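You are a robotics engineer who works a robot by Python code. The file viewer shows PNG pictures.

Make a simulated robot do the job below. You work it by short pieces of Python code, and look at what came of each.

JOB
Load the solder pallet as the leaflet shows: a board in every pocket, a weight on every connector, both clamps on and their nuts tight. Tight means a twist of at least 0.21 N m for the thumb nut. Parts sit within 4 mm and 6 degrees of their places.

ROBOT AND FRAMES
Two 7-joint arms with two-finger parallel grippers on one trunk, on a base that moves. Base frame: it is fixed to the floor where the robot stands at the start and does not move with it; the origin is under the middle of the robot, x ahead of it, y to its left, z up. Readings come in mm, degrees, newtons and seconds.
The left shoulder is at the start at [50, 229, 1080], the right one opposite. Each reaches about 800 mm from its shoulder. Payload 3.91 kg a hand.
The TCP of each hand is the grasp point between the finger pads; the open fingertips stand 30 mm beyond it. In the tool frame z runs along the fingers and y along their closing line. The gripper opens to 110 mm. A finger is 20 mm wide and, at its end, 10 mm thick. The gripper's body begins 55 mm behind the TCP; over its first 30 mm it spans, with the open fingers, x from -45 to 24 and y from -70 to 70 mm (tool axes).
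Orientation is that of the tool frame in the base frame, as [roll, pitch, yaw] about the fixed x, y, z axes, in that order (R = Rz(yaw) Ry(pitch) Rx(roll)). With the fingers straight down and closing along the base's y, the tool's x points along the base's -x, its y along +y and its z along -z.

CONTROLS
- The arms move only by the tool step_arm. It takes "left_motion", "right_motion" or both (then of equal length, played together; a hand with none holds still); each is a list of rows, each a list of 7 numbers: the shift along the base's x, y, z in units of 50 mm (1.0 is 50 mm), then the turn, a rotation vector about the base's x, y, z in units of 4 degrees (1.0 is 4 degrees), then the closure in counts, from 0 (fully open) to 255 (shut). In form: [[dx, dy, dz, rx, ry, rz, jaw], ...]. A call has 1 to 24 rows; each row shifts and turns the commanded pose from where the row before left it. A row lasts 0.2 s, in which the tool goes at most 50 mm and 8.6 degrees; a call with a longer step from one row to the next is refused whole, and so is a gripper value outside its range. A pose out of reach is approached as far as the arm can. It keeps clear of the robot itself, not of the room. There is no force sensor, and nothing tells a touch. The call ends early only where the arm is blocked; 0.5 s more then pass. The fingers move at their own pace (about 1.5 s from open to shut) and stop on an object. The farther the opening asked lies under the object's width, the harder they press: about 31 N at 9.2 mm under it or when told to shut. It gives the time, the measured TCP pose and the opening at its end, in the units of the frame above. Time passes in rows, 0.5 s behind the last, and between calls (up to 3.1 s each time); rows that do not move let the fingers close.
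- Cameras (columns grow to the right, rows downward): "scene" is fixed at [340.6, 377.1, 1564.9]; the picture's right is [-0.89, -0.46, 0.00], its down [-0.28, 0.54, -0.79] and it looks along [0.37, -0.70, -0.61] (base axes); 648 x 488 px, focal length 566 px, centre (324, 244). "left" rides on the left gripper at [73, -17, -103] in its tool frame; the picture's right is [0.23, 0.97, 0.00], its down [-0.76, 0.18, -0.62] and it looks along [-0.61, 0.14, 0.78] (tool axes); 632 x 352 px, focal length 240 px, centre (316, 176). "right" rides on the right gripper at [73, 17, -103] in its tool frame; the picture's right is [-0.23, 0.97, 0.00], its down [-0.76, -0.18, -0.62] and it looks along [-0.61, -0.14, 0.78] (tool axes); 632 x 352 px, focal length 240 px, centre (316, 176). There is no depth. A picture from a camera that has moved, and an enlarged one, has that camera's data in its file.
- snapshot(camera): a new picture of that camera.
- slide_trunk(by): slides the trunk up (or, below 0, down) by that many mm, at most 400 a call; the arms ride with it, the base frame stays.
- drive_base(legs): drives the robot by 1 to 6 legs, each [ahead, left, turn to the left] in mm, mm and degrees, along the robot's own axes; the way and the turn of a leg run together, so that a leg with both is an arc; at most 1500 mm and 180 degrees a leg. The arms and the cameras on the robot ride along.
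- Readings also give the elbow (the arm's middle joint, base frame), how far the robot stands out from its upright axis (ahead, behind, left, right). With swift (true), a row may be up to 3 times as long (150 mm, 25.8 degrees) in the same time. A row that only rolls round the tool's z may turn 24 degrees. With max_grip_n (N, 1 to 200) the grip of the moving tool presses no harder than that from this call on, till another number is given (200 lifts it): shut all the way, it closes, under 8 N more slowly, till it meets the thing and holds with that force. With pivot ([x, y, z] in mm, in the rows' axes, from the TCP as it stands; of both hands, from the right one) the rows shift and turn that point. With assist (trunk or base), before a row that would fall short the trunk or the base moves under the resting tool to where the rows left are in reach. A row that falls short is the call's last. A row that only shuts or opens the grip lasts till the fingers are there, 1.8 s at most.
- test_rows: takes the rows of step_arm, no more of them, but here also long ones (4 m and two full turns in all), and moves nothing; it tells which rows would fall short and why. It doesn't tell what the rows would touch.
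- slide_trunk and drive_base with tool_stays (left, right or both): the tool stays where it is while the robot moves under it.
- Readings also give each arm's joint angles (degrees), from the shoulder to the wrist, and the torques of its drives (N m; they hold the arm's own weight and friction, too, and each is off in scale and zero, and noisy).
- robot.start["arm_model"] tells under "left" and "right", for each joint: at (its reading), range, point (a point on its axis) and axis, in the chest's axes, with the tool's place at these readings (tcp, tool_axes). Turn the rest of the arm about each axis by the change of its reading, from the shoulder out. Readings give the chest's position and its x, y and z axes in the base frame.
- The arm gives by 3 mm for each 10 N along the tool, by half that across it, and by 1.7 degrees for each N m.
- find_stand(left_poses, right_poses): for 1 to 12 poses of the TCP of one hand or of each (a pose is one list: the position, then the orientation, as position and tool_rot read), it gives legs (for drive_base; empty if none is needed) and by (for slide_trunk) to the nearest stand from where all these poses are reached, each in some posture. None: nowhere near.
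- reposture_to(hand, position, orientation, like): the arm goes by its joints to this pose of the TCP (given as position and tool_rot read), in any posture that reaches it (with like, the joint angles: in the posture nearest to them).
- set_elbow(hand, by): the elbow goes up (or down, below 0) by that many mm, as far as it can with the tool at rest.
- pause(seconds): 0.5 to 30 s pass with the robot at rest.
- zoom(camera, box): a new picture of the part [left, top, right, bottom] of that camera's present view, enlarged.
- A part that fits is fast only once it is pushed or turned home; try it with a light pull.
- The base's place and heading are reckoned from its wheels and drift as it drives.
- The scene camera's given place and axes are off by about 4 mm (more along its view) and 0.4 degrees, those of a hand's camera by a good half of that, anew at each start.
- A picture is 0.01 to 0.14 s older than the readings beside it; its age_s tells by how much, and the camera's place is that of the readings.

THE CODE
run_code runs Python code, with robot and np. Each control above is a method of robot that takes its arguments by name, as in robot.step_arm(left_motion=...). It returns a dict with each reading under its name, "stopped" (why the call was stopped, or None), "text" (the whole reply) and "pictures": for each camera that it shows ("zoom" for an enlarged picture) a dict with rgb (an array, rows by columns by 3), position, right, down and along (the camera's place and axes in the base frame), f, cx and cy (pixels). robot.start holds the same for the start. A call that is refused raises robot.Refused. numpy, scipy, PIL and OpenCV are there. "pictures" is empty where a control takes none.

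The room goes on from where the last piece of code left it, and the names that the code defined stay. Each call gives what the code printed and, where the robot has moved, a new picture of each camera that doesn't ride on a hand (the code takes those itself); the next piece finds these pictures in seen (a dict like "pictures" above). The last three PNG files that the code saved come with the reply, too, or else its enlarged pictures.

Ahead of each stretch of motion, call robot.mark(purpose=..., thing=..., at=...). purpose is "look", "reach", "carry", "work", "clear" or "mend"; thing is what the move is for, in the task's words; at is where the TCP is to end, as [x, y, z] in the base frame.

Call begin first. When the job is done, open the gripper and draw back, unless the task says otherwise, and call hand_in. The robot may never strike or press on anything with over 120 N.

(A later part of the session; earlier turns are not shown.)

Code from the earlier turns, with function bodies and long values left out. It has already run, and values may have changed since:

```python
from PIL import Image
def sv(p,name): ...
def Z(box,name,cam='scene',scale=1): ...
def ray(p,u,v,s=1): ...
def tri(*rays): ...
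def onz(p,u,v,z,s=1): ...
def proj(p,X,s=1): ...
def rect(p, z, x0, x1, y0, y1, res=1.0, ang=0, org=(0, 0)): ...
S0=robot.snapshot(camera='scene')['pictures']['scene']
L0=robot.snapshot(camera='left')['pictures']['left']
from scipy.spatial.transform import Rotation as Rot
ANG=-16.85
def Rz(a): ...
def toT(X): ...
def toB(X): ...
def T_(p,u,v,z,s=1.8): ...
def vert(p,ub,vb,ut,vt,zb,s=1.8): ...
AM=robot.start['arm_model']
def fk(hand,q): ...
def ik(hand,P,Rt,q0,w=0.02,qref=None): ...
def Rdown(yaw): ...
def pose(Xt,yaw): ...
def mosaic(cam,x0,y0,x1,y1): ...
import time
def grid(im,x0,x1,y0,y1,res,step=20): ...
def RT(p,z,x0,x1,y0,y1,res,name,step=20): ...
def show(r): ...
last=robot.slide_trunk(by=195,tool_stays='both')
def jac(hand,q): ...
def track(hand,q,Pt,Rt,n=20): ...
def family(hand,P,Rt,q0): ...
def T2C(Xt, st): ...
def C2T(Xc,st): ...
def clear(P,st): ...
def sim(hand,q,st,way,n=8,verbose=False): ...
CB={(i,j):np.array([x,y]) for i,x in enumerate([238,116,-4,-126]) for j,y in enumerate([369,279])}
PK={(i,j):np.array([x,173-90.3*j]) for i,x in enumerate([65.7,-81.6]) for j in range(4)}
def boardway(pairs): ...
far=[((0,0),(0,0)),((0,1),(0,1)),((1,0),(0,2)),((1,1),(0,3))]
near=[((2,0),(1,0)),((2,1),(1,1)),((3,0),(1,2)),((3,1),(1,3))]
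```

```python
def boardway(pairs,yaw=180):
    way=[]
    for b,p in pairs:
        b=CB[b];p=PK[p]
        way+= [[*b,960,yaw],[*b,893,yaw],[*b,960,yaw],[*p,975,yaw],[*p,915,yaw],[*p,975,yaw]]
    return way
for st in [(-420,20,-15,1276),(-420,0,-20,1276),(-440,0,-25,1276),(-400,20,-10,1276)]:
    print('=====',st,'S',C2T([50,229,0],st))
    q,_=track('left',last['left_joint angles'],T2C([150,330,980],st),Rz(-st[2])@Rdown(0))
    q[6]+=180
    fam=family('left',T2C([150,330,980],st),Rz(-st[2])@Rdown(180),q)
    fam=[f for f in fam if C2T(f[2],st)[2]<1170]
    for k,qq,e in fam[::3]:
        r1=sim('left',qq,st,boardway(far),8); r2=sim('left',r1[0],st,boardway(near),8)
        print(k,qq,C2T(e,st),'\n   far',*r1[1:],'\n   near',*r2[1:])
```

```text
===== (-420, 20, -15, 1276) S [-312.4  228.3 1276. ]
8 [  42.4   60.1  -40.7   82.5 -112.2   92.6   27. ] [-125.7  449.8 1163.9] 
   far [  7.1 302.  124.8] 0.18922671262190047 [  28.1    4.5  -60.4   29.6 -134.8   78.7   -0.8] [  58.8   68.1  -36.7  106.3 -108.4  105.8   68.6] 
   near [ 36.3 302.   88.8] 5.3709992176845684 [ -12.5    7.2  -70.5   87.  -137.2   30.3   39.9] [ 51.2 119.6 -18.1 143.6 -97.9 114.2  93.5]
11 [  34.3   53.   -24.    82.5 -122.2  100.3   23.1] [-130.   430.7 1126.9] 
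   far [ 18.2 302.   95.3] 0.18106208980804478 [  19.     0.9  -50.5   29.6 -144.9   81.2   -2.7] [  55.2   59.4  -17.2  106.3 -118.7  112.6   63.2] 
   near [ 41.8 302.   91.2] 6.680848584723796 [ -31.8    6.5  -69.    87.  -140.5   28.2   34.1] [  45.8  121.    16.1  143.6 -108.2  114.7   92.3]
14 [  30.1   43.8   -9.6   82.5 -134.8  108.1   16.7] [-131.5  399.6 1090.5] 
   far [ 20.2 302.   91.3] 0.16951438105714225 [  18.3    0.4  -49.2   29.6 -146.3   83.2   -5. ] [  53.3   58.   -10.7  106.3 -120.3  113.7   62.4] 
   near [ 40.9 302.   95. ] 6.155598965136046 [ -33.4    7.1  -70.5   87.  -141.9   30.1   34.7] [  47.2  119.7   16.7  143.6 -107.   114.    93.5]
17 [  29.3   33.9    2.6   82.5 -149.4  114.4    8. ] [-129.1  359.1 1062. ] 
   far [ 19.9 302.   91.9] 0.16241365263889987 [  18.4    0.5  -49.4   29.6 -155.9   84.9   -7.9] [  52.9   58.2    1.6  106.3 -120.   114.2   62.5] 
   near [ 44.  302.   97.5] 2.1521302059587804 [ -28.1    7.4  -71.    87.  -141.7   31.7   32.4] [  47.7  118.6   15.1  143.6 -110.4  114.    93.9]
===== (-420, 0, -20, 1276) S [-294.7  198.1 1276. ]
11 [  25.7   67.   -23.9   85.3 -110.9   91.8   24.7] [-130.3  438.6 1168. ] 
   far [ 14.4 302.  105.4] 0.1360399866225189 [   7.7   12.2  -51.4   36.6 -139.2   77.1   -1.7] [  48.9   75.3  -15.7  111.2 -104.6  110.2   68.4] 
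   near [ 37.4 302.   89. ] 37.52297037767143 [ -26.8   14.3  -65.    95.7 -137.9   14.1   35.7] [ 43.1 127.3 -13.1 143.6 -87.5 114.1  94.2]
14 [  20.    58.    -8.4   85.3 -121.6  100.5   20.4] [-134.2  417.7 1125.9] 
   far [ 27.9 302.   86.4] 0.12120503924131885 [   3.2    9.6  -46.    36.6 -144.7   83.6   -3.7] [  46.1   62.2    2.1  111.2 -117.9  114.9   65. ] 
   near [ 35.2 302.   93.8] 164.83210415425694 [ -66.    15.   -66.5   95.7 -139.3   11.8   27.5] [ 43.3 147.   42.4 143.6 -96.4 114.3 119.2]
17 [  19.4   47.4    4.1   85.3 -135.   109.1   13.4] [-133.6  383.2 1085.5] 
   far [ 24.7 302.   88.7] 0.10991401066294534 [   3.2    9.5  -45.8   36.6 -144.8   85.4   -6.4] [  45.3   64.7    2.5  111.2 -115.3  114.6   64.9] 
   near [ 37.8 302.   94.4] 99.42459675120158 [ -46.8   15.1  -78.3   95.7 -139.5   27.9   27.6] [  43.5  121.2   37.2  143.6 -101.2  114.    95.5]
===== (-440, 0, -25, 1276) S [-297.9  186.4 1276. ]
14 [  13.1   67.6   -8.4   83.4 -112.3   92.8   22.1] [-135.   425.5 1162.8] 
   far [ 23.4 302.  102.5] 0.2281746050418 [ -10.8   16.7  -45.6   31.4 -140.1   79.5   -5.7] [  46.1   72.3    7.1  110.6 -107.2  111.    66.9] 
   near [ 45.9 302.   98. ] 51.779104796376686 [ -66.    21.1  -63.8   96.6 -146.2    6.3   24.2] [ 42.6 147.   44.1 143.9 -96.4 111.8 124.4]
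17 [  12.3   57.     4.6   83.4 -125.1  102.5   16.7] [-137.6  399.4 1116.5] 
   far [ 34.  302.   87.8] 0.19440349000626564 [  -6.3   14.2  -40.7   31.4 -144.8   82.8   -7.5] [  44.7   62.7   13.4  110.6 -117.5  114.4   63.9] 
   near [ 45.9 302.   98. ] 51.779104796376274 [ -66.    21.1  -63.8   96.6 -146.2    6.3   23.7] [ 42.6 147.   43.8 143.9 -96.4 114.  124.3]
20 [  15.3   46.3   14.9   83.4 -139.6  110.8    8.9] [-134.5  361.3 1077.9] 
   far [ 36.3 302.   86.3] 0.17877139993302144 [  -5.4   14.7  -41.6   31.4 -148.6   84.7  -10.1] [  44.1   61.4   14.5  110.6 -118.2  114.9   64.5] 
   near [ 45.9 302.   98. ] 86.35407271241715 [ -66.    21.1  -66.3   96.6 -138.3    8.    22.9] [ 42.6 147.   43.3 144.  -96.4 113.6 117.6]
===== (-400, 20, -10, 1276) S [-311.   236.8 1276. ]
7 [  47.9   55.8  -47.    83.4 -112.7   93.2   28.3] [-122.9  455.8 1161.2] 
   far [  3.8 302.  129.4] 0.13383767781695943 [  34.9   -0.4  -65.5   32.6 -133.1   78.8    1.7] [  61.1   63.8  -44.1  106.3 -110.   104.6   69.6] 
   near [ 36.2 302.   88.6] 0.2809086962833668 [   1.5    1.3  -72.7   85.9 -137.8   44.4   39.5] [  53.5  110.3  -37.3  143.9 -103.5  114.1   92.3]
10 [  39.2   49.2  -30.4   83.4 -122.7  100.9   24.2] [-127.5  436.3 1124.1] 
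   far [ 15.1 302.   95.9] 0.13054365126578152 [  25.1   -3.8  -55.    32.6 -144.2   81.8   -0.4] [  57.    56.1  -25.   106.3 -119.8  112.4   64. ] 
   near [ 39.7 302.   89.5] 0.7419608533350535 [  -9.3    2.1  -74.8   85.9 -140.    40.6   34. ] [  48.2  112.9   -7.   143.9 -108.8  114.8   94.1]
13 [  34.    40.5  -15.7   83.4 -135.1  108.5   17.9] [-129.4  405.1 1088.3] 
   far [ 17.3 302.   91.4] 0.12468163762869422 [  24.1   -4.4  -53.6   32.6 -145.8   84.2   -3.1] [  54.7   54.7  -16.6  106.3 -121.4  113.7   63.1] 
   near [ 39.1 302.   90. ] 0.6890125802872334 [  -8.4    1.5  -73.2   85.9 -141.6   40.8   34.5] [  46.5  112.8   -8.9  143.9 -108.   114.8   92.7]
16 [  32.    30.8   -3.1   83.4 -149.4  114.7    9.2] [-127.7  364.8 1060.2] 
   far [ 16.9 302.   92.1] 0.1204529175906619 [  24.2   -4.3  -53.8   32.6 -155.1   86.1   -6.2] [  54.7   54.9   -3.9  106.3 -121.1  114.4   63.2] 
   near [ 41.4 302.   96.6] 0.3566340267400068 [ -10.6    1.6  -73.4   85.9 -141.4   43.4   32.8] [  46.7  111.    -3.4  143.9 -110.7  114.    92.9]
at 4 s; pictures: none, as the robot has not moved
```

```python
WT=[(-7,-272),(-60,-272),(-111,-272),(-163,-272),(-2,-364),(-54,-374),(-108,-365),(-163,-365)]
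def wway(idx):
    way=[]
    for k,p in idx:
        w=WT[k];p=PK[p]
        way+=[[*w,950,-90],[*w,883,-90],[*w,960,-90],[*p,975,-180],[*p,921,-180],[*p,975,-180]]
    return way
widx=list(zip(range(8),[(0,0),(0,1),(0,2),(0,3),(1,0),(1,1),(1,2),(1,3)]))
cway=[[155,-335,960,-180],[155,-335,888,-180],[155,-335,985,-180],[-6,126,985,-90],[-6,126,935,-90],[-6,126,985,-90],
      [286,-335,960,-180],[286,-335,888,-180],[286,-335,960,-180],[150,-335,985,-180],[-6,-54,985,-90],[-6,-54,935,-90],[-6,-54,985,-90]]
for st in [(-420,60,10,1276),(-420,40,20,1276),(-420,0,0,1276),(-450,100,0,1276),(-420,-20,15,1276)]:
    print('=====',st,'S',C2T([50,-229,0],st))
    P=T2C([-60,-300,960],st)
    q,_=track('right',last['right_joint angles'],P,Rz(-st[2])@Rdown(-90))
    fam=family('right',P,Rz(-st[2])@Rdown(-90),q)
    fam=[f for f in fam if C2T(f[2],st)[2]<1170]
    for k,qq,e in fam[::4]:
        r1=sim('right',qq,st,wway(widx),8); r2=sim('right',r1[0],st,cway,8)
        print(k,qq,C2T(e,st),'\n   w',*r1[1:],'\n   c',*r2[1:])
# cabinet corner from three cameras
for nm,p,uv in [('S',S0,[(0,340),(270,976)]),('L',L0,[(567,239),(523,422)])]:
    print(nm,[toT(onz(p,*u,z,2)) for u in uv for z in (0,500,900)])
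```

```text
===== (-420, 60, 10, 1276) S [-331.  -156.8 1276. ]
===== (-420, 40, 20, 1276) S [-294.7 -158.1 1276. ]
-17 [ 150.3  146.  -142.3  128.4 -132.3  111.9  -73.1] [-335.5 -368.1 1050.7] 
   w [276.9 -81.7  83.5] 444.9597678120187 [  75.4   11.1 -147.    88.8 -164.    47.4  -81.8] [ 170.   147.  -106.8  144.   -84.7  115.   116. ] 
   c [318.9 -42.1 138. ] 48.02095606313213 [  72.7   20.9 -145.6    7.9 -110.    50.6  -13.8] [ 120.9   84.1 -111.7  135.2  -50.4   74.4   83.1]
-13 [ 134.7  130.8 -141.8  128.4 -120.4   96.   -61.2] [-330.6 -429.4 1128.9] 
   w [272.  -81.7 133. ] 15.532513440082896 [  75.5    9.  -147.    72.2 -137.2   47.5  -67.9] [ 137.8  133.6 -106.9  144.   -78.3   95.7  116.1] 
   c [318.9 -42.1 138. ] 47.09395000833858 [  72.8   20.8 -145.7    7.9 -109.9   50.5  -13.8] [ 121.1   84.1 -111.8  135.2  -50.3   74.4   83.1]
===== (-420, 0, 0, 1276) S [-370. -229. 1276.]
6 [  32.9   65.1  -48.7  119.5 -114.4   89.3  -43.8] [-280.7 -503.8 1162. ] 
   w [ 276.9 -152.2  126.5] 180.4597691304004 [  33.7  -21.5 -147.    54.3 -143.9   32.3  -53.7] [115.7  96.4 -49.  140.  -19.4 107.6  98.3] 
   c [319.  -43.6 -18.4] 913.5841731573919 [  69.4  -23.  -118.9    4.7  -98.3  -70.2 -172. ] [168.5  43.7 147.  127.7 164.  105.6  82.4]
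10 [  17.4   55.2  -27.5  119.5 -122.   100.6  -49.9] [-297.9 -478.3 1105.3] 
   w [ 276.9 -152.2   97.3] 220.90571427426872 [  18.9  -22.9 -147.    28.9 -162.1   33.2  -55.3] [115.7  96.4 -28.4 140.  -24.  113.   98.3] 
   c [319.  -43.6 -18.4] 922.5747671449484 [  69.4  -23.  -118.9    4.7 -164.   -88.  -169.1] [168.5  43.7 147.  117.1 164.  105.6 172. ]
14 [   9.4   39.9  -11.4  119.5 -134.5  113.7  -60.7] [-311.3 -424.8 1042. ] 
   w [ 276.9 -152.2   87.4] 108.37835915026366 [  10.9  -22.5 -147.    24.8 -164.    33.   -64.5] [115.7  96.4 -12.6 140.  -23.6 114.6  98.3] 
   c [319.  -43.6 -18.4] 912.9871004337538 [  69.4  -23.  -118.9    4.7  -98.3  -68.4 -172. ] [168.5  43.7 147.  128.  164.  105.6  82.4]
===== (-450, 100, 0, 1276) S [-400. -129. 1276.]
9 [  21.    67.8  -29.9  105.6 -111.9   88.7  -64.5] [-338.6 -412.2 1164.1] 
   w [272.1 -52.5  97.5] 0.5582101986039636 [ -10.9  -16.9  -67.2   44.9 -154.8   51.9  -84.8] [ 54.7  99.4 -10.9 127.9 -96.5 113.6  74.2] 
   c [319.   31.1 100.9] 126.89184401448476 [  35.6    6.3  -73.4    7.8 -164.    70.   -45.1] [  76.    49.8  -12.1  114.  -116.4  114.3   52.3]
13 [  11.1   54.6  -10.1  105.6 -123.   101.5  -71.2] [-345.7 -379.8 1101. ] 
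   w [272.1 -52.5  95.9] 2.4898445108630756 [  12.9  -19.6  -66.2   44.9 -163.7   51.9  -81.4] [ 54.6  99.7 -11.5 127.8 -96.3 114.1  73.3] 
   c [319.   33.4 101. ] 126.52961697673915 [  35.6    6.1  -72.4    7.8 -164.    69.9  -45.1] [  75.9   49.1  -12.1  114.  -117.4  114.3   51.7]
17 [   9.8   38.4    3.9  105.6 -139.   114.2  -82.7] [-339.2 -322.5 1040.7] 
   w [272.1 -52.5  90.7] 0.37827308711964747 [  -7.8  -18.5  -64.6   44.9 -160.3   51.9  -84.4] [ 53.  100.1   2.6 127.8 -95.9 114.   72. ] 
   c [319.   37.2  98.7] 126.10306877791714 [  35.     5.7  -70.8    7.8 -162.    69.8  -45.7] [  75.7   48.   -14.1  114.  -118.9  114.8   50.7]
===== (-420, -20, 15, 1276) S [-312.4 -228.3 1276. ]
S [array([2559.5,  -78.3,    0. ]), array([1555.3,  139.4,  500. ]), array([752. , 313.6, 900. ]), array([416.2, 368.1,   0. ]), array([ 96.8, 443.2, 500. ]), array([-158.7,  503.3,  900. ])]
L [array([-21.7, 495.8,   0. ]), array([-263.,  439.,  500.]), array([-456. ,  393.6,  900. ]), array([726.7, 669.6,   0. ]), array([181.7, 542.3, 500. ]), array([-254.3,  440.4,  900. ])]
at 4 s; pictures: none, as the robot has not moved
```

```python
zc=Z([0,150,200,488],'a.png',scale=1.8)
zc2=Z([230,100,330,220],'b.png',cam='left',scale=1.8)
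zc3=Z([440,150,648,488],'c.png',scale=1.8)
```

```text
at 4 s; pictures: a.png, b.png, c.png
```

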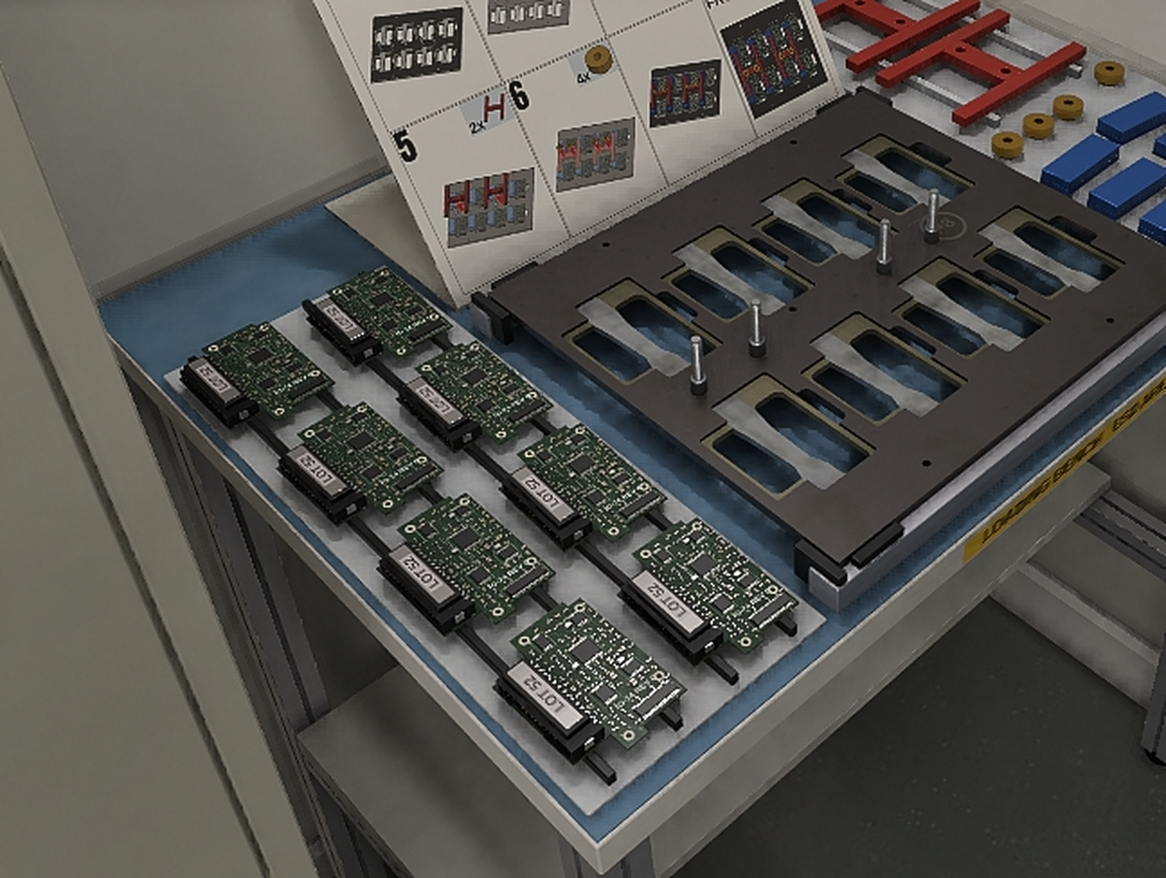

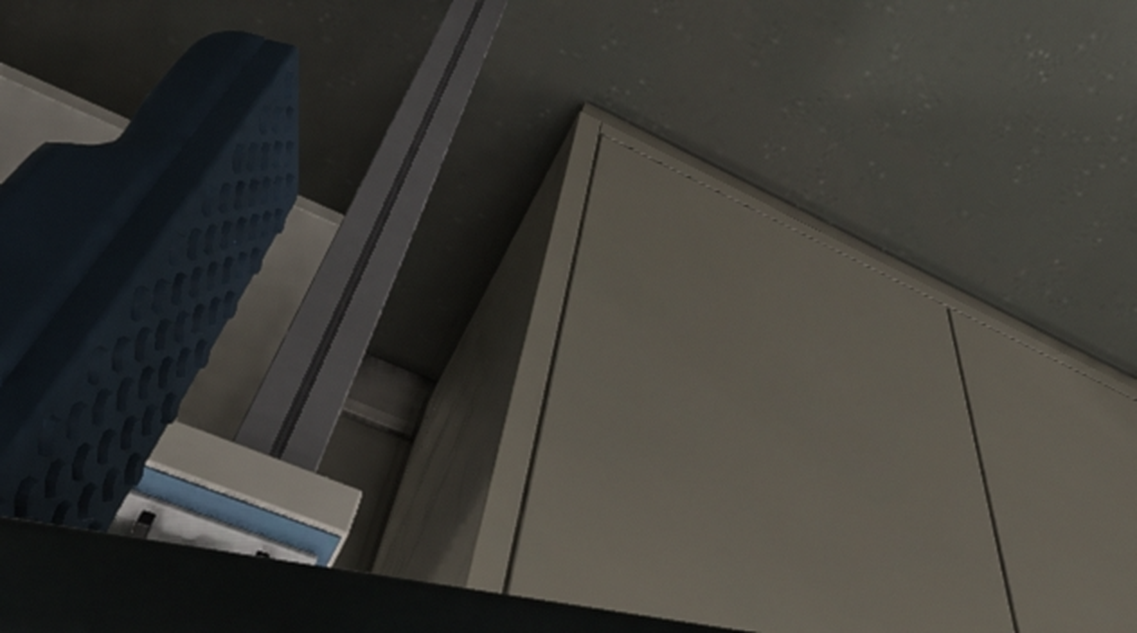

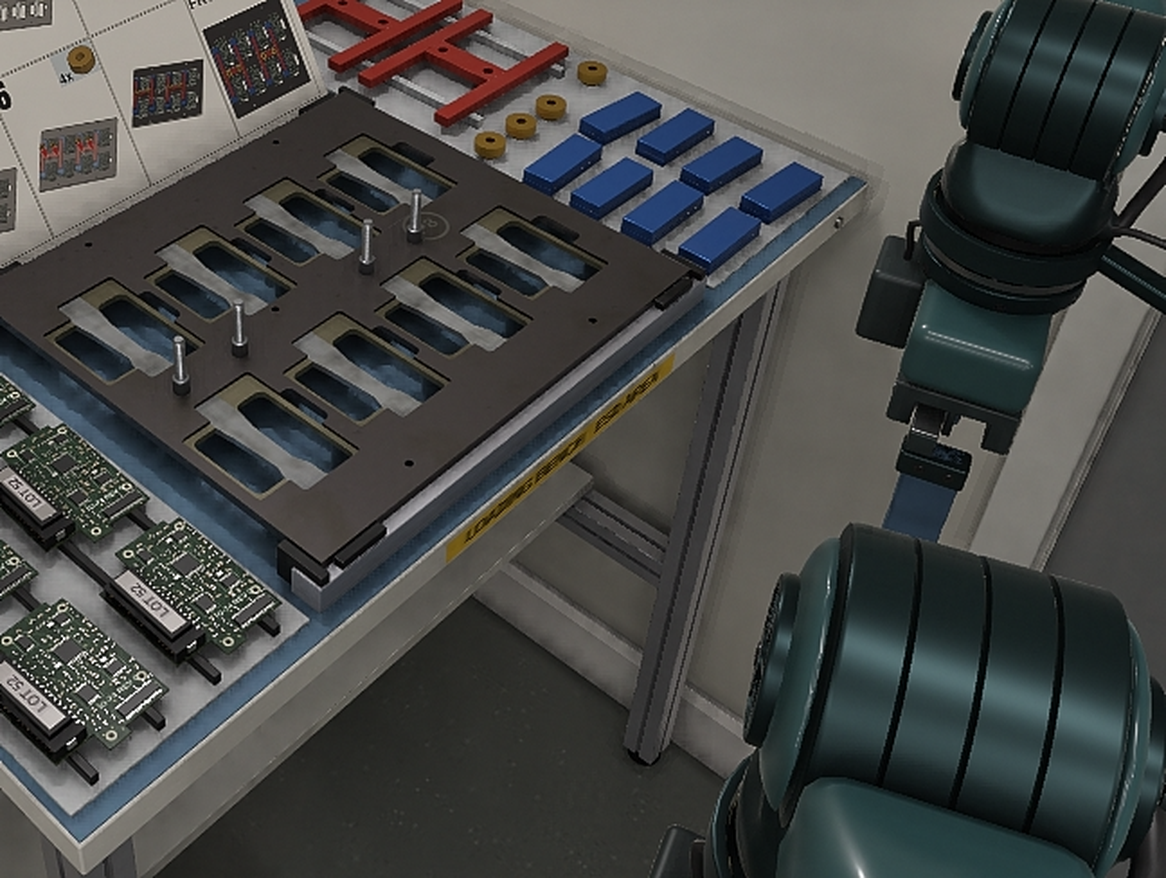

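```python
def vplane(p,uvs,s=1.8):
    return [(toT(ray(p,*u,s)[0])[:2],(ray(p,*u,s)[1]@Rz(ANG))[:2]) for u in uvs]
A=vplane(zc,[(0,68),(315,877)]);B=vplane(zc2,[(585,103),(467,590)])
for (o1,d1),(o2,d2) in zip(A,B):
    t=np.linalg.solve(np.c_[d1,-d2],o2-o1); print(o1+d1*t[0])
print(toT(onz(zc2,585,103,0,1.8)),toT(onz(zc2,435,380,0,1.8)))
print('baseboard',toT(onz(zc3,475,597,0,1.8)),toT(onz(zc3,725,780,0,1.8)))
def eul(R): return [float(v) for v in Rot.from_matrix(R).as_euler('xyz',degrees=True)]
# left prep
PL=np.array([350,330,1050-1276.]); RL=Rdown(195)
q=np.array(last['left_joint angles']); q,_=track('left',q,PL,Rdown(15)); q[6]+=180
for k,qq,e in family('left',PL,RL,q)[::2]: print(k,qq,e)
print()
# right park, tilted forward
for tilt,P in [(25,[320,-250,1010-1276.]),(30,[300,-260,1030-1276.])]:
    P=np.array(P); RR=Rot.from_euler('y',-tilt,degrees=True).as_matrix()@Rdown(-90)
    q,_=track('right',last['right_joint angles'],P,RR)
    for k,qq,e in family('right',P,RR,q)[-8:]: print(k,qq,e)
```

```text
[-36.3 486.5]
[-22.5 489.9]
[-20.  490.2   0. ] [405.7 487.4   0. ]
baseboard [ 156.6 -436.8    0. ] [-228.2 -435.6    0. ]
-10 [ 132.3   72.6 -145.2  124.7  -88.3   71.7   61.1] [137.9 521.3  57.7]
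-8 [ 122.7   75.6 -133.8  124.7  -90.4   75.9   61.1] [134.  525.8  37.5]
-6 [ 112.5   77.5 -122.1  124.7  -91.9   79.    61.1] [131.4 528.   22.1]
-4 [ 101.9   78.6 -110.5  124.7  -93.1   81.5   60.9] [129.5 529.2   9.7]
-2 [ 91.3  79.1 -98.8 124.7 -94.1  83.7  60.8] [128.  529.7  -1.3]
1 [ 75.2  79.1 -81.3 124.7 -95.6  86.8  60.5] [126.1 529.7 -17. ]
3 [ 64.5  78.6 -69.7 124.7 -96.7  88.9  60.3] [125.  529.2 -28. ]
5 [ 54.   77.5 -58.  124.7 -97.9  91.4  60. ] [123.9 528.  -40.6]
7 [ 43.8  75.7 -46.4 124.7 -99.4  94.5  59.5] [122.8 525.8 -56. ]
9 [  34.2   72.6  -34.9  124.7 -101.6   98.5   58.8] [121.8 521.4 -76.5]
11 [  26.    67.7  -24.   124.7 -104.7  104.2   57.4] [ 121.3  512.7 -104.6]
13 [  20.3   60.6  -14.7  124.7 -109.2  111.6   55.1] [ 122.5  496.6 -140.2]
at 4 s; pictures: none, as the robot has not moved
```

```python
def clear(P,st):
    Pt=C2T(P,st); a=np.linspace(0,1,8)[:,None]
    pts=np.vstack([Pt[1]+(Pt[3]-Pt[1])*a,Pt[3]+(Pt[5]-Pt[3])*a])
    rad=np.r_[np.full(8,63),np.linspace(63,50,8)]
    cab=np.hypot(np.maximum(-25-pts[:,0],0),np.maximum(487-pts[:,1],0))-rad
    wall=pts[:,1]+446-rad
    tab=np.hypot(np.maximum(-198-pts[:,0],0),np.maximum(pts[:,2]-890,0))-rad
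    return np.array([cab.min(),wall.min(),tab.min()])
for q in ([0,8,0,132,-160,112,-80],[-10,8,0,135,-160,112,-80],[-15,8,0,138,-160,110,-80],[-15,5,10,135,-160,112,-80],[-15,5,-10,135,-160,112,-80]):
    p,R,P=fk('right',q); print(q,'tcp',p+[0,0,1276],'z',np.round(R[:,2]*100),'x',np.round(R[:,0]*100),'elbow',P[3],'wrist',P[5])
```

```text
[0, 8, 0, 132, -160, 112, -80] tcp [ 364.1 -210.3  975.7] z [ 30.  19. -93.] x [-6. 98. 18.] elbow [  70.  -272.2 -307. ] wrist [ 306.3 -246.3 -122.9]
[-10, 8, 0, 135, -160, 112, -80] tcp [ 308.7 -208.1  940.9] z [ 19.  19. -96.] x [-5. 98. 19.] elbow [  16.4 -272.2 -305.8] wrist [ 273.3 -244.6 -152. ]
[-15, 8, 0, 138, -160, 110, -80] tcp [ 286.8 -204.8  936.1] z [ 18.  20. -96.] x [-5. 98. 19.] elbow [ -10.2 -272.2 -301.7] wrist [ 251.8 -243.  -157.1]
[-15, 5, 10, 135, -160, 112, -80] tcp [ 285.6 -248.3  924.2] z [ 15.  17. -97.] x [14. 97. 20.] elbow [ -10.9 -259.5 -303.1] wrist [ 256.4 -281.3 -167. ]
[-15, 5, -10, 135, -160, 112, -80] tcp [ 262.9 -140.   920.5] z [  5.  30. -95.] x [-18.  94.  28.] elbow [ -11.  -252.6 -303.7] wrist [ 254.4 -196.1 -174.2]
at 4 s; pictures: none, as the robot has not moved
```

```python
def fl(v): return [float(x) for x in v]
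robot.mark(purpose='reach',thing='board',at=[350,330,1050])
last=robot.reposture_to(hand='left',position=[350,330,1050],orientation=eul(Rdown(195)),like=[26,68,-24,125,-105,104,57]); show(last)
qp=[0,8,3,134,-158,111,-80]; p,R,P=fk('right',qp); p=p+[0,0,last['chest position'][2]]; print(p)
robot.mark(purpose='clear',thing='right arm, tucked in from the wall',at=fl(p))
last=robot.reposture_to(hand='right',position=fl(p),orientation=eul(R),like=qp); show(last)
def snap(cam,name=None,k=2):
    p=robot.snapshot(camera=cam)['pictures'][cam]
    if name: Image.fromarray(p['rgb']).resize((p['rgb'].shape[1]*k,p['rgb'].shape[0]*k),Image.LANCZOS).save(name)
    return p
L1=snap('left','a.png');R1=snap('right','b.png')
```

```text
left T [-560.8  560.4 1049.9] rot [180.0, 0.0, 14.8] w 110.2 q [26.9, 68.4, -25.0, 124.8, -104.0, 103.6, 57.6] elbowT [-830.7  669.4 1174.2]
right T [-454.3   76.2 1095.6] rot [-179.9, -0.1, 180.0] w 110.0 q [80.8, 51.0, -77.5, 135.2, -90.3, 97.9, -96.4] elbowT [-420.6 -219.7 1244.3]
t 7.2 stop None baseT [-798.9  144.8] 16.9 out [443.0, 295.0, 587.0, 521.0] chest z 1273.5
[ 367.9 -218.7  987.7]
left T [-560.8  560.4 1050.1] rot [180.0, 0.0, 14.7] w 110.2 q [26.8, 68.4, -25.0, 124.7, -104.0, 103.5, 57.4] elbowT [-834.4  671.4 1175.8]
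right T [-384.3   40.5  988.3] rot [158.2, -11.8, 92.8] w 110.0 q [2.4, 37.7, -12.2, 133.8, -139.8, 94.6, -53.1] elbowT [-601.  -229.1 1028.8]
t 10.4 stop None baseT [-798.9  144.8] 16.9 out [444.0, 295.0, 587.0, 486.0] chest z 1275.2
at 10 s; pictures: scene, a.png, b.png
```

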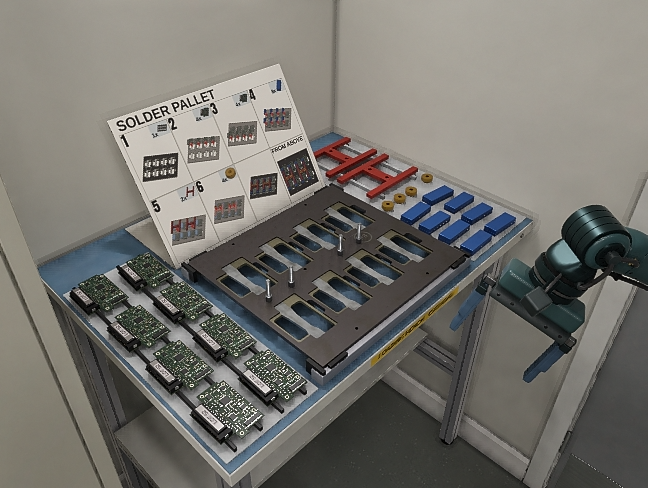

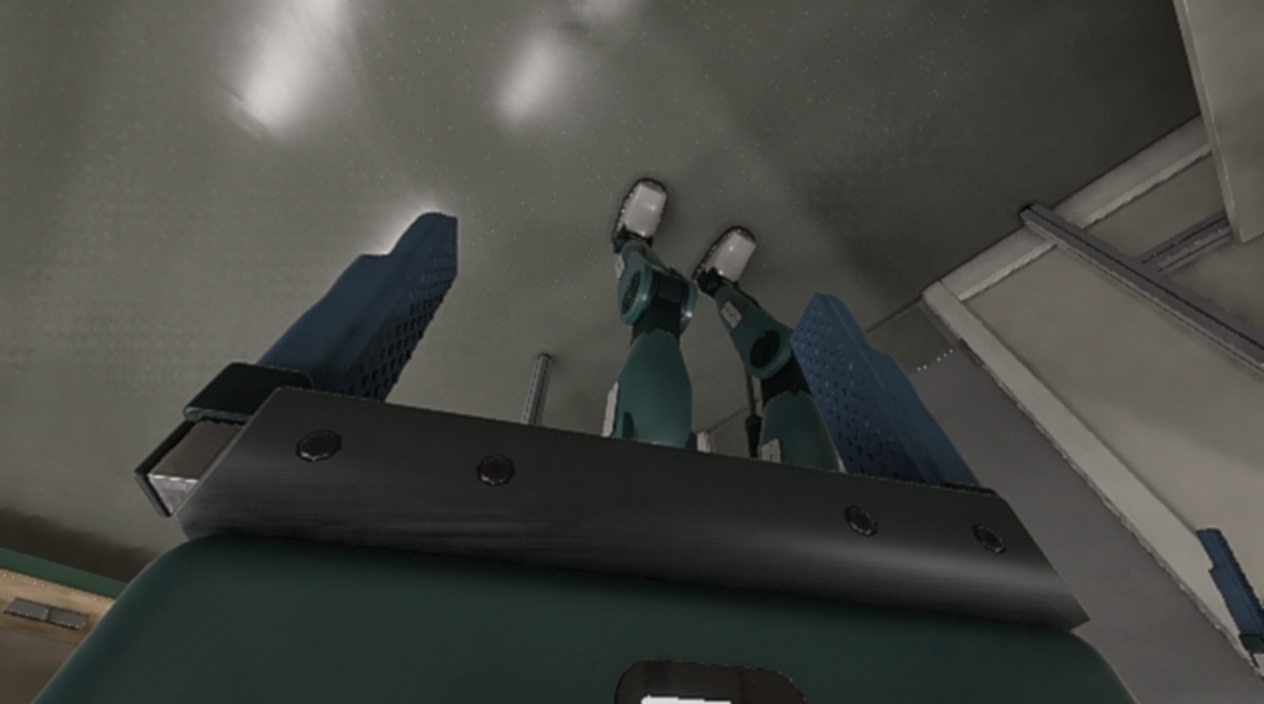

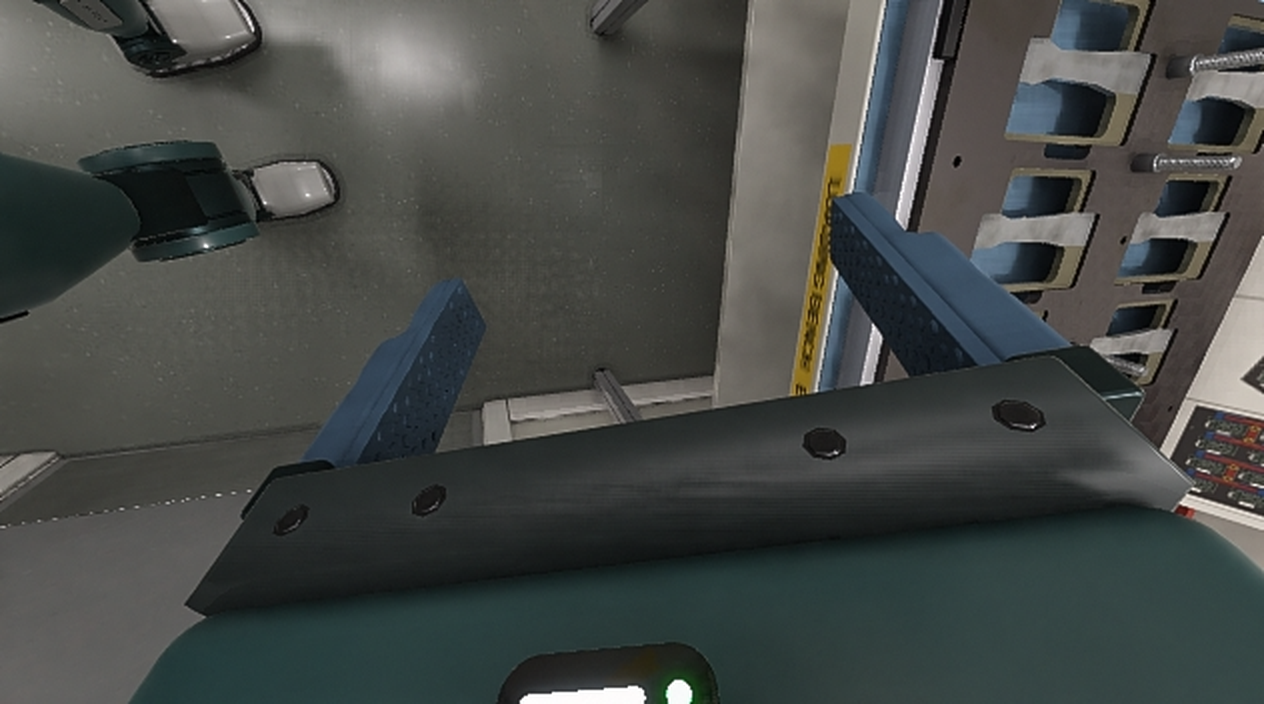

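```python
print('toes',onz(L1,650,180,20,2),onz(L1,745,228,20,2),onz(R1,338,185,20,2),onz(R1,262,35,20,2))
print('right knee',tri(ray(L1,790,345,2),ray(R1,185,200,2)))
for k,qq,e in family('right',np.array(last['right_position'])-[0,0,1275],Rot.from_euler('xyz',last['right_tool_rot'],degrees=True).as_matrix(),last['right_joint angles'])[-8:]: print(k,qq,e)
last=robot.set_elbow(hand='right',by=-58); show(last)
```

```text
toes [ 93.8 145.7  20. ] [ 100.6 -123.2   20. ] [ 107.3 -141.7   20. ] [106.9 104.8  20. ]
right knee (array([  77. , -129.6,  478.4]), array([7.9, 7.9]))
-1 [   3.9   42.4  -15.4  133.9 -137.6   91.3  -49.4] [  85.  -434.1 -230.7]
1 [   1.3   32.9   -9.2  133.9 -142.1   97.8  -57. ] [  75.5 -394.7 -261.5]
2 [   0.5   28.1   -6.6  133.9 -144.7  100.8  -61.1] [  72.2 -372.8 -274.5]
3 [  -0.    23.2   -4.1  133.9 -147.5  103.5  -65.4] [  69.9 -349.9 -285.5]
4 [  -0.3   18.4   -1.7  133.9 -150.6  106.1  -69.8] [  68.6 -326.3 -294.4]
5 [  -0.3   13.6    0.5  133.9 -153.8  108.4  -74.3] [  68.2 -302.3 -301.3]
6 [  -0.2    9.     2.7  133.9 -157.2  110.4  -79. ] [  68.9 -278.2 -306.2]
7 [   0.1    4.4    4.8  133.9 -160.8  112.1  -83.7] [  70.4 -254.2 -309. ]
left T [-560.9  560.4 1050. ] rot [180.0, 0.0, 14.7] w 110.2 q [26.8, 68.4, -25.1, 124.7, -104.1, 103.4, 57.4] elbowT [-832.3  671.4 1176.4]
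right T [-384.5   40.3  987.7] rot [158.2, -11.7, 92.9] w 110.0 q [-0.5, 12.8, 0.9, 133.8, -154.4, 108.5, -75.3] elbowT [-650.5 -122.7  971.9]
t 11.7 stop None baseT [-798.9  144.8] 16.9 out [444.0, 295.0, 587.0, 352.0] chest z 1275.7
at 12 s; pictures: scene
```

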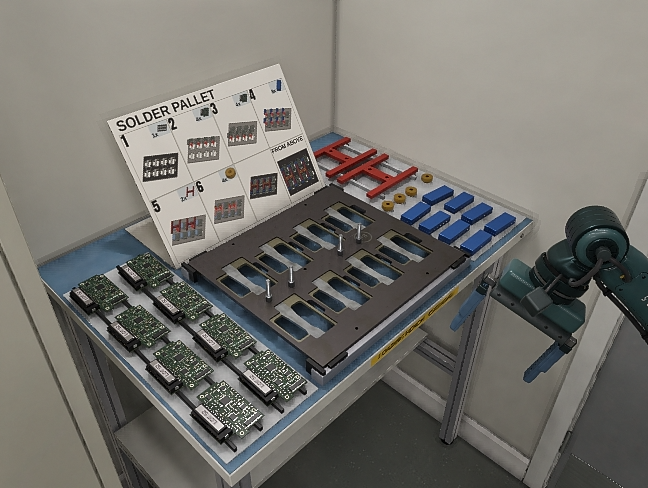

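```python
def boardway(pairs,yaw=180,h=950):
    way=[]
    for b,p in pairs:
        b=CB[b];p=PK[p]
        way+= [[*b,h,yaw],[*b,893,yaw],[*b,h,yaw],[*p,970,yaw],[*p,915,yaw],[*p,970,yaw]]
    return way
q0=np.array(last['left_joint angles'])
for st in [(-400,-10,-15,1275),(-410,-10,-20,1275),(-420,-10,-20,1275),(-420,0,-15,1275),(-430,-10,-30,1275),(-400,-20,-25,1275)]:
    print('=====',st,'S',C2T([50,229,0],st),'right elbow y',C2T([68,-290,0],st)[1]-62,'rhand',C2T([368,-219,0],st))
    q,w,e,_,_=sim('left',q0,st,[[120,300,980,180]]); print('first',w,q)
    fam=family('left',T2C([120,300,980],st),Rz(-st[2])@Rdown(180),q)
    for qq in (q,fam[-3][1]):
        r1=sim('left',qq,st,boardway(far),6); r2=sim('left',r1[0],st,boardway(near),6)
        print('   far',*r1[1:],'\n   near',*r2[1:])
```

```text
===== (-400, -10, -15, 1275) S [-292.4  198.3 1275. ] right elbow y -369.7181846908012 rhand [-101.2 -316.8 1275. ]
first [ 34.8 581.3 205.6] [  27.4   64.9  -28.4   96.1 -111.9   93.6   32.3]
   far [ 10.1 298.  102.3] 0.33427266281789436 [  16.1    8.6  -54.8   38.3 -139.5   79.6   -1. ] [  51.4   69.8  -23.2  111.4 -109.2  110.2   68.5] 
   near [ 26.2 376.  111.9] 695.5218100536133 [ -66.    21.1  -52.    99.1 -134.1    7.3   36.4] [ 42.  147.  121.1 143.8 -75.  110.4 129. ]
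   far [ 18.8 298.   85.7] 0.2869812147598195 [  11.1    5.8  -49.2   38.3 -145.3   85.7   -4.8] [  47.2   62.4   -6.6  111.4 -117.   114.    64.8] 
   near [ 32.2 298.  110.2] 13.070654253947474 [ -21.8   13.5  -78.1   99.1 -133.3   34.7   36.7] [ 48.8 116.  -12.4 143.8 -89.8 109.9  99.1]
===== (-410, -10, -20, 1275) S [-284.7  188.1 1275. ] right elbow y -367.76822977405885 rhand [-139.1 -341.7 1275. ]
first [ 30.5 571.1 228.4] [  18.    73.7  -23.7   97.4 -106.    87.1   33.6]
   far [  7.6 298.  103.9] 0.3270597354797111 [   3.3   14.3  -51.6   41.  -138.7   73.8   -0.5] [  46.7   79.1  -16.7  113.3 -101.1  109.8   69.8] 
   near [ 30.  298.   95.7] 69.02371058919655 [ -66.    18.1  -70.7  102.1 -137.9   12.5   33.3] [ 45.5 147.   26.1 144.  -81.3 112.3 122.6]
   far [ 22.8 298.   84.1] 0.25243265739849624 [  -1.7   12.4  -47.9   41.  -142.3   86.    -4.4] [  44.5   62.9    5.3  113.3 -116.4  114.7   67.5] 
   near [ 48.7 298.   93.4] 131.92053501047022 [ -50.5   16.9  -67.8  102.1 -138.7   13.    25.8] [  42.7  125.7   39.1  144.  -100.6  112.7   97.2]
===== (-420, -10, -20, 1275) S [-294.7  188.1 1275. ] right elbow y -367.76822977405885 rhand [-149.1 -341.7 1275. ]
first [ 35.8 571.1 227.7] [  20.7   71.6  -24.5   94.9 -107.4   88.8   32.2]
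   far [ 11.6 298.  106.3] 0.5359737317510662 [   7.4   14.   -51.3   34.5 -138.5   75.7   -3.4] [  49.3   76.2  -17.6  111.  -103.5  109.3   68.4] 
   near [ 34.2 298.   99.4] 143.50524515417683 [ -66.    17.8  -68.2   99.9 -140.5    9.4   33.2] [ 44.3 147.   40.9 143.7 -84.1 110.7 120. ]
   far [ 27.3 298.   83.3] 0.4219985281412304 [   2.4   11.5  -46.2   34.5 -143.5   84.4   -7. ] [  45.8   61.1    3.7  111.  -118.7  114.8   65.2] 
   near [ 34.3 298.  100.1] 51.60163900166955 [ -50.2   22.5 -111.    99.9 -137.2   39.7   26.3] [  65.8  119.3   37.9  143.7 -100.3  113.   106.4]
===== (-420, 0, -15, 1275) S [-312.4  208.3 1275. ] right elbow y -359.7181846908012 rhand [-121.2 -306.8 1275. ]
first [ 39.9 591.3 195.3] [  32.5   60.6  -30.5   91.5 -114.5   95.7   30.9]
   far [ 13.6 298.  107.9] 0.9469035552332588 [  21.8    6.1  -54.3   24.4 -139.6   78.7   -5.8] [  57.9   65.2  -25.6  106.6 -112.5  108.9   65.6] 
   near [ 30.6 376.  115.9] 201.6517611849547 [ -66.    19.   -48.5   93.3 -134.1   17.7   35.5] [ 44.4 147.   49.2 144.  -82.2 109.2 114.8]
   far [ 23.4 298.   86.8] 0.8587019914677264 [  16.9    3.1  -47.4   24.4 -146.8   80.9   -8. ] [  56.    58.   -12.4  106.6 -121.   114.    61.3] 
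   near [  7.7 376.   99.4] 201.651761185117 [ -66.    14.7  -46.8   93.4 -141.5   17.7   32.2] [ 40.  147.   49.2 144.  -82.2 113.3 114.8]
===== (-430, -10, -30, 1275) S [-272.2  163.3 1275. ] right elbow y -357.14736709748723 rhand [-220.8 -383.7 1275. ]
first [ 35.4 521.9 230. ] [  2.8 101.3 -33.7  98.5 -82.   58.3  32.6]
   far [ 22.9 341.6 143. ] 69.95223400261742 [ -66.    55.2  -37.2   42.8 -124.1   31.5   -0.8] [ 32.  147.   38.1 116.1 -64.9  99.5  88.2] 
   near [ 35.2 298.  106.3] 34.34652478279958 [ -65.8   29.4  -89.4  108.6 -149.6    7.2   23.4] [ 41.3 146.9  29.9 143.8 -71.9 111.1 137.5]
   far [-55.6 341.6 143. ] 628.715237707043 [ -66.    65.6  -85.6   37.8  -95.3  -52.8 -172. ] [-16.  147.   53.6 116.  164.  115.   44.2] 
   near [ 34.2 351.2 143. ] 80.12201498747437 [ -66.    98.3  -78.4  108.6  -25.9  -53.6 -156.6] [  1.5 147.   42.8 143.8 108.1  -6.5 -14.1]
===== (-400, -20, -25, 1275) S [-257.9  166.4 1275. ] right elbow y -373.5673000389961 rhand [-159. -374. 1275.]
first [ 25.2 548.5 230. ] [  1.9  96.4 -27.2 102.2 -88.8  64.   35.3]
   far [ 11.1 363.1 136.5] 86.66689815980027 [ -66.    51.2  -34.5   50.4 -126.9   32.3    2.3] [ 33.4 147.   41.4 119.2 -74.2 102.8  91.3] 
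   near [ 27.2 298.   91.5] 164.6409706168498 [ -61.3   17.5  -80.4  111.3 -147.7   11.1    1.8] [ 43.1 136.7  57.9 143.6 -72.7 115.  104.5]
   far [ -6.1 334.8  -1.6] 1235.6204022063596 [ -66.   -23.   -36.1   52.7 -164.  -115.  -172. ] [170.  147.  147.  136.1 164.  115.  106.6] 
   near [ 27.2 298.   91.5] 164.6434062196074 [ -61.3   17.5  -80.4  111.3 -147.7   11.1    1.8] [ 43.1 136.7  57.9 143.6 -72.7 115.  104.5]
at 12 s; pictures: none, as the robot has not moved
```

```python
def stand_now(r):
    xy=r['robot x, y, heading']; c=toT([xy[0],xy[1],0]); return (c[0],c[1],xy[2]-ANG,r['chest position'][2])
def arc_leg(st0,st1):
    d=(np.array([st1[0]-st0[0],st1[1]-st0[1],0])@Rz(st0[2])); th=st1[2]-st0[2]
    v=d@Rz(th/2); k=1 if abs(th)<1e-3 else np.radians(th/2)/np.sin(np.radians(th/2))
    return [float(v[0]*k),float(v[1]*k),float(th)]
leg=arc_leg(stand_now(last),(-412,-10,-17)); print(leg)
robot.mark(purpose='reach',thing='board',at=fl(toB([20,205,1050])))
last=robot.drive_base(legs=[leg]); show(last)
L2=snap('left','a.png');R2=snap('right','b.png')
```

```text
[392.7750596066221, -156.60932223784823, -33.85]
left T [  11.7  206.7 1049.5] rot [179.9, 0.0, -19.3] w 110.2 q [26.8, 68.4, -25.1, 124.7, -104.1, 103.4, 57.4] elbowT [-153.9  449.3 1177.3]
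right T [-136.1 -322.3  988. ] rot [158.2, -11.8, 58.6] w 110.0 q [-0.5, 12.9, 0.8, 133.8, -154.4, 108.5, -75.1] elbowT [-446.3 -311.1  973.6]
t 14.6 stop None baseT [-424.6   -4.2] -17.1 out [444.0, 295.0, 587.0, 353.0] chest z 1274.9
at 15 s; pictures: scene, a.png, b.png
```

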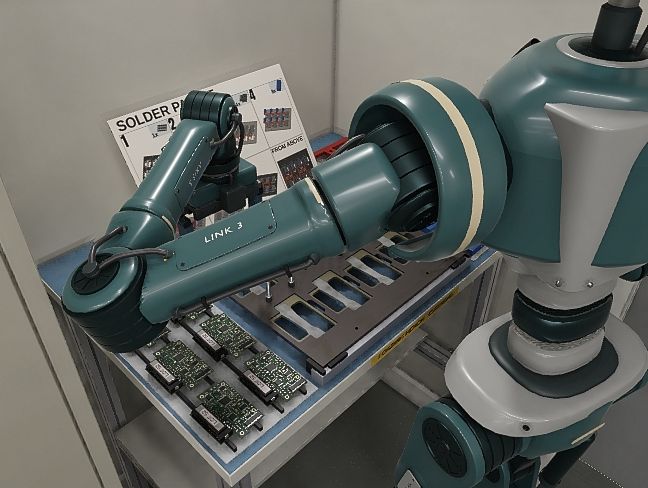

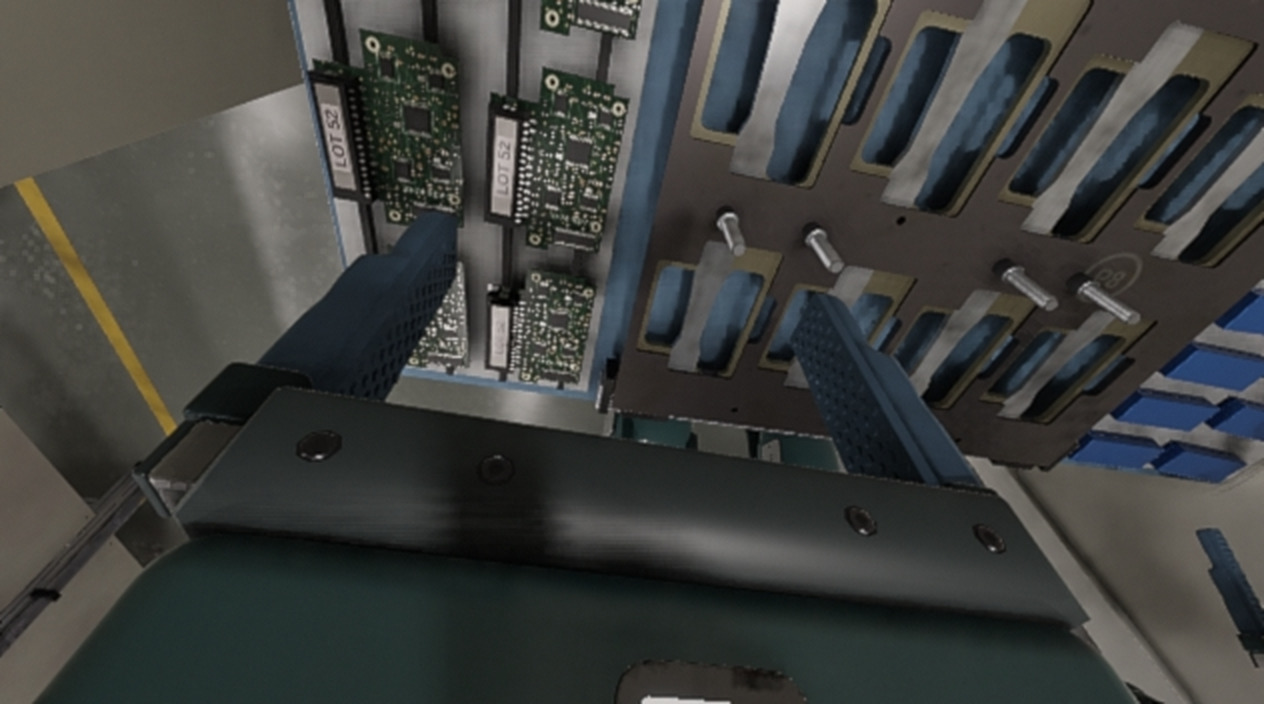

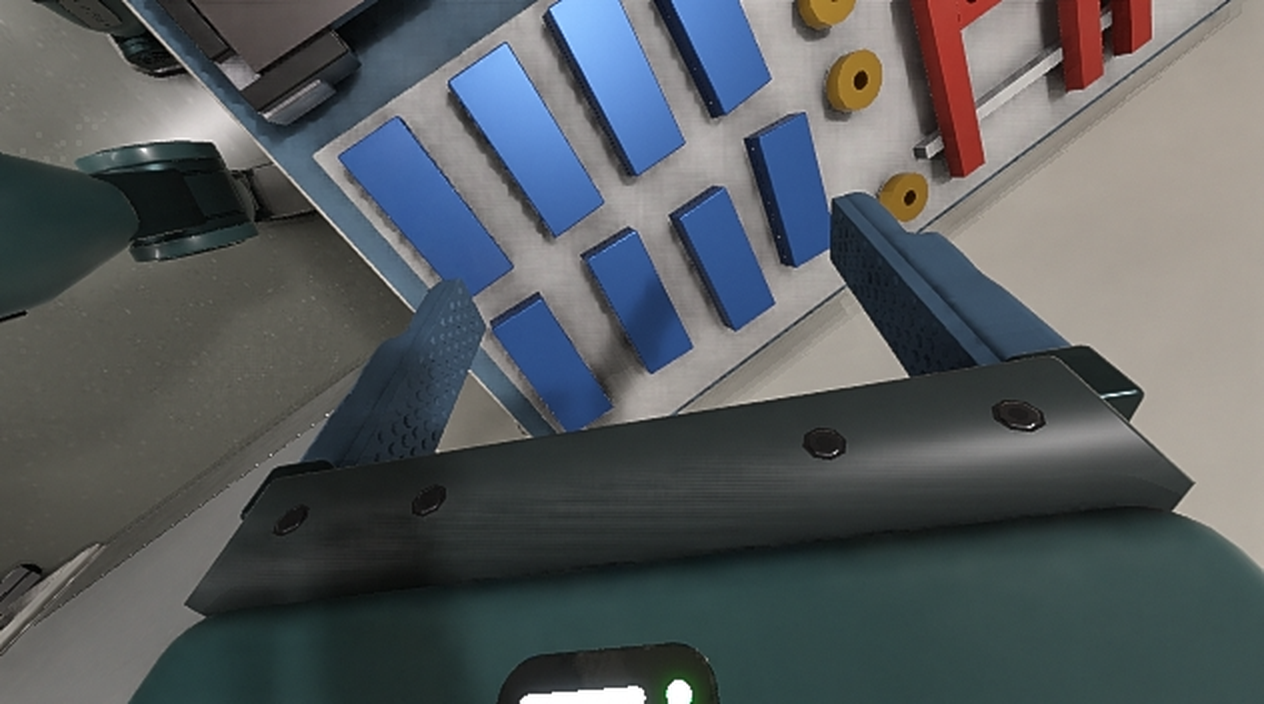

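```python
t=time.time()
LM1=mosaic('left',130,0,632,240); print(time.time()-t)
RT(LM1,883,-200,200,-220,220,0.4,'a.png')
RT(LM1,860,-200,120,200,400,0.4,'b.png');
RM1=mosaic('right',100,0,620,230)
RT(RM1,864,-200,250,-460,-190,0.5,'c.png');
```

```text
19.94534468650818
at 15 s; pictures: a.png, b.png, c.png
```

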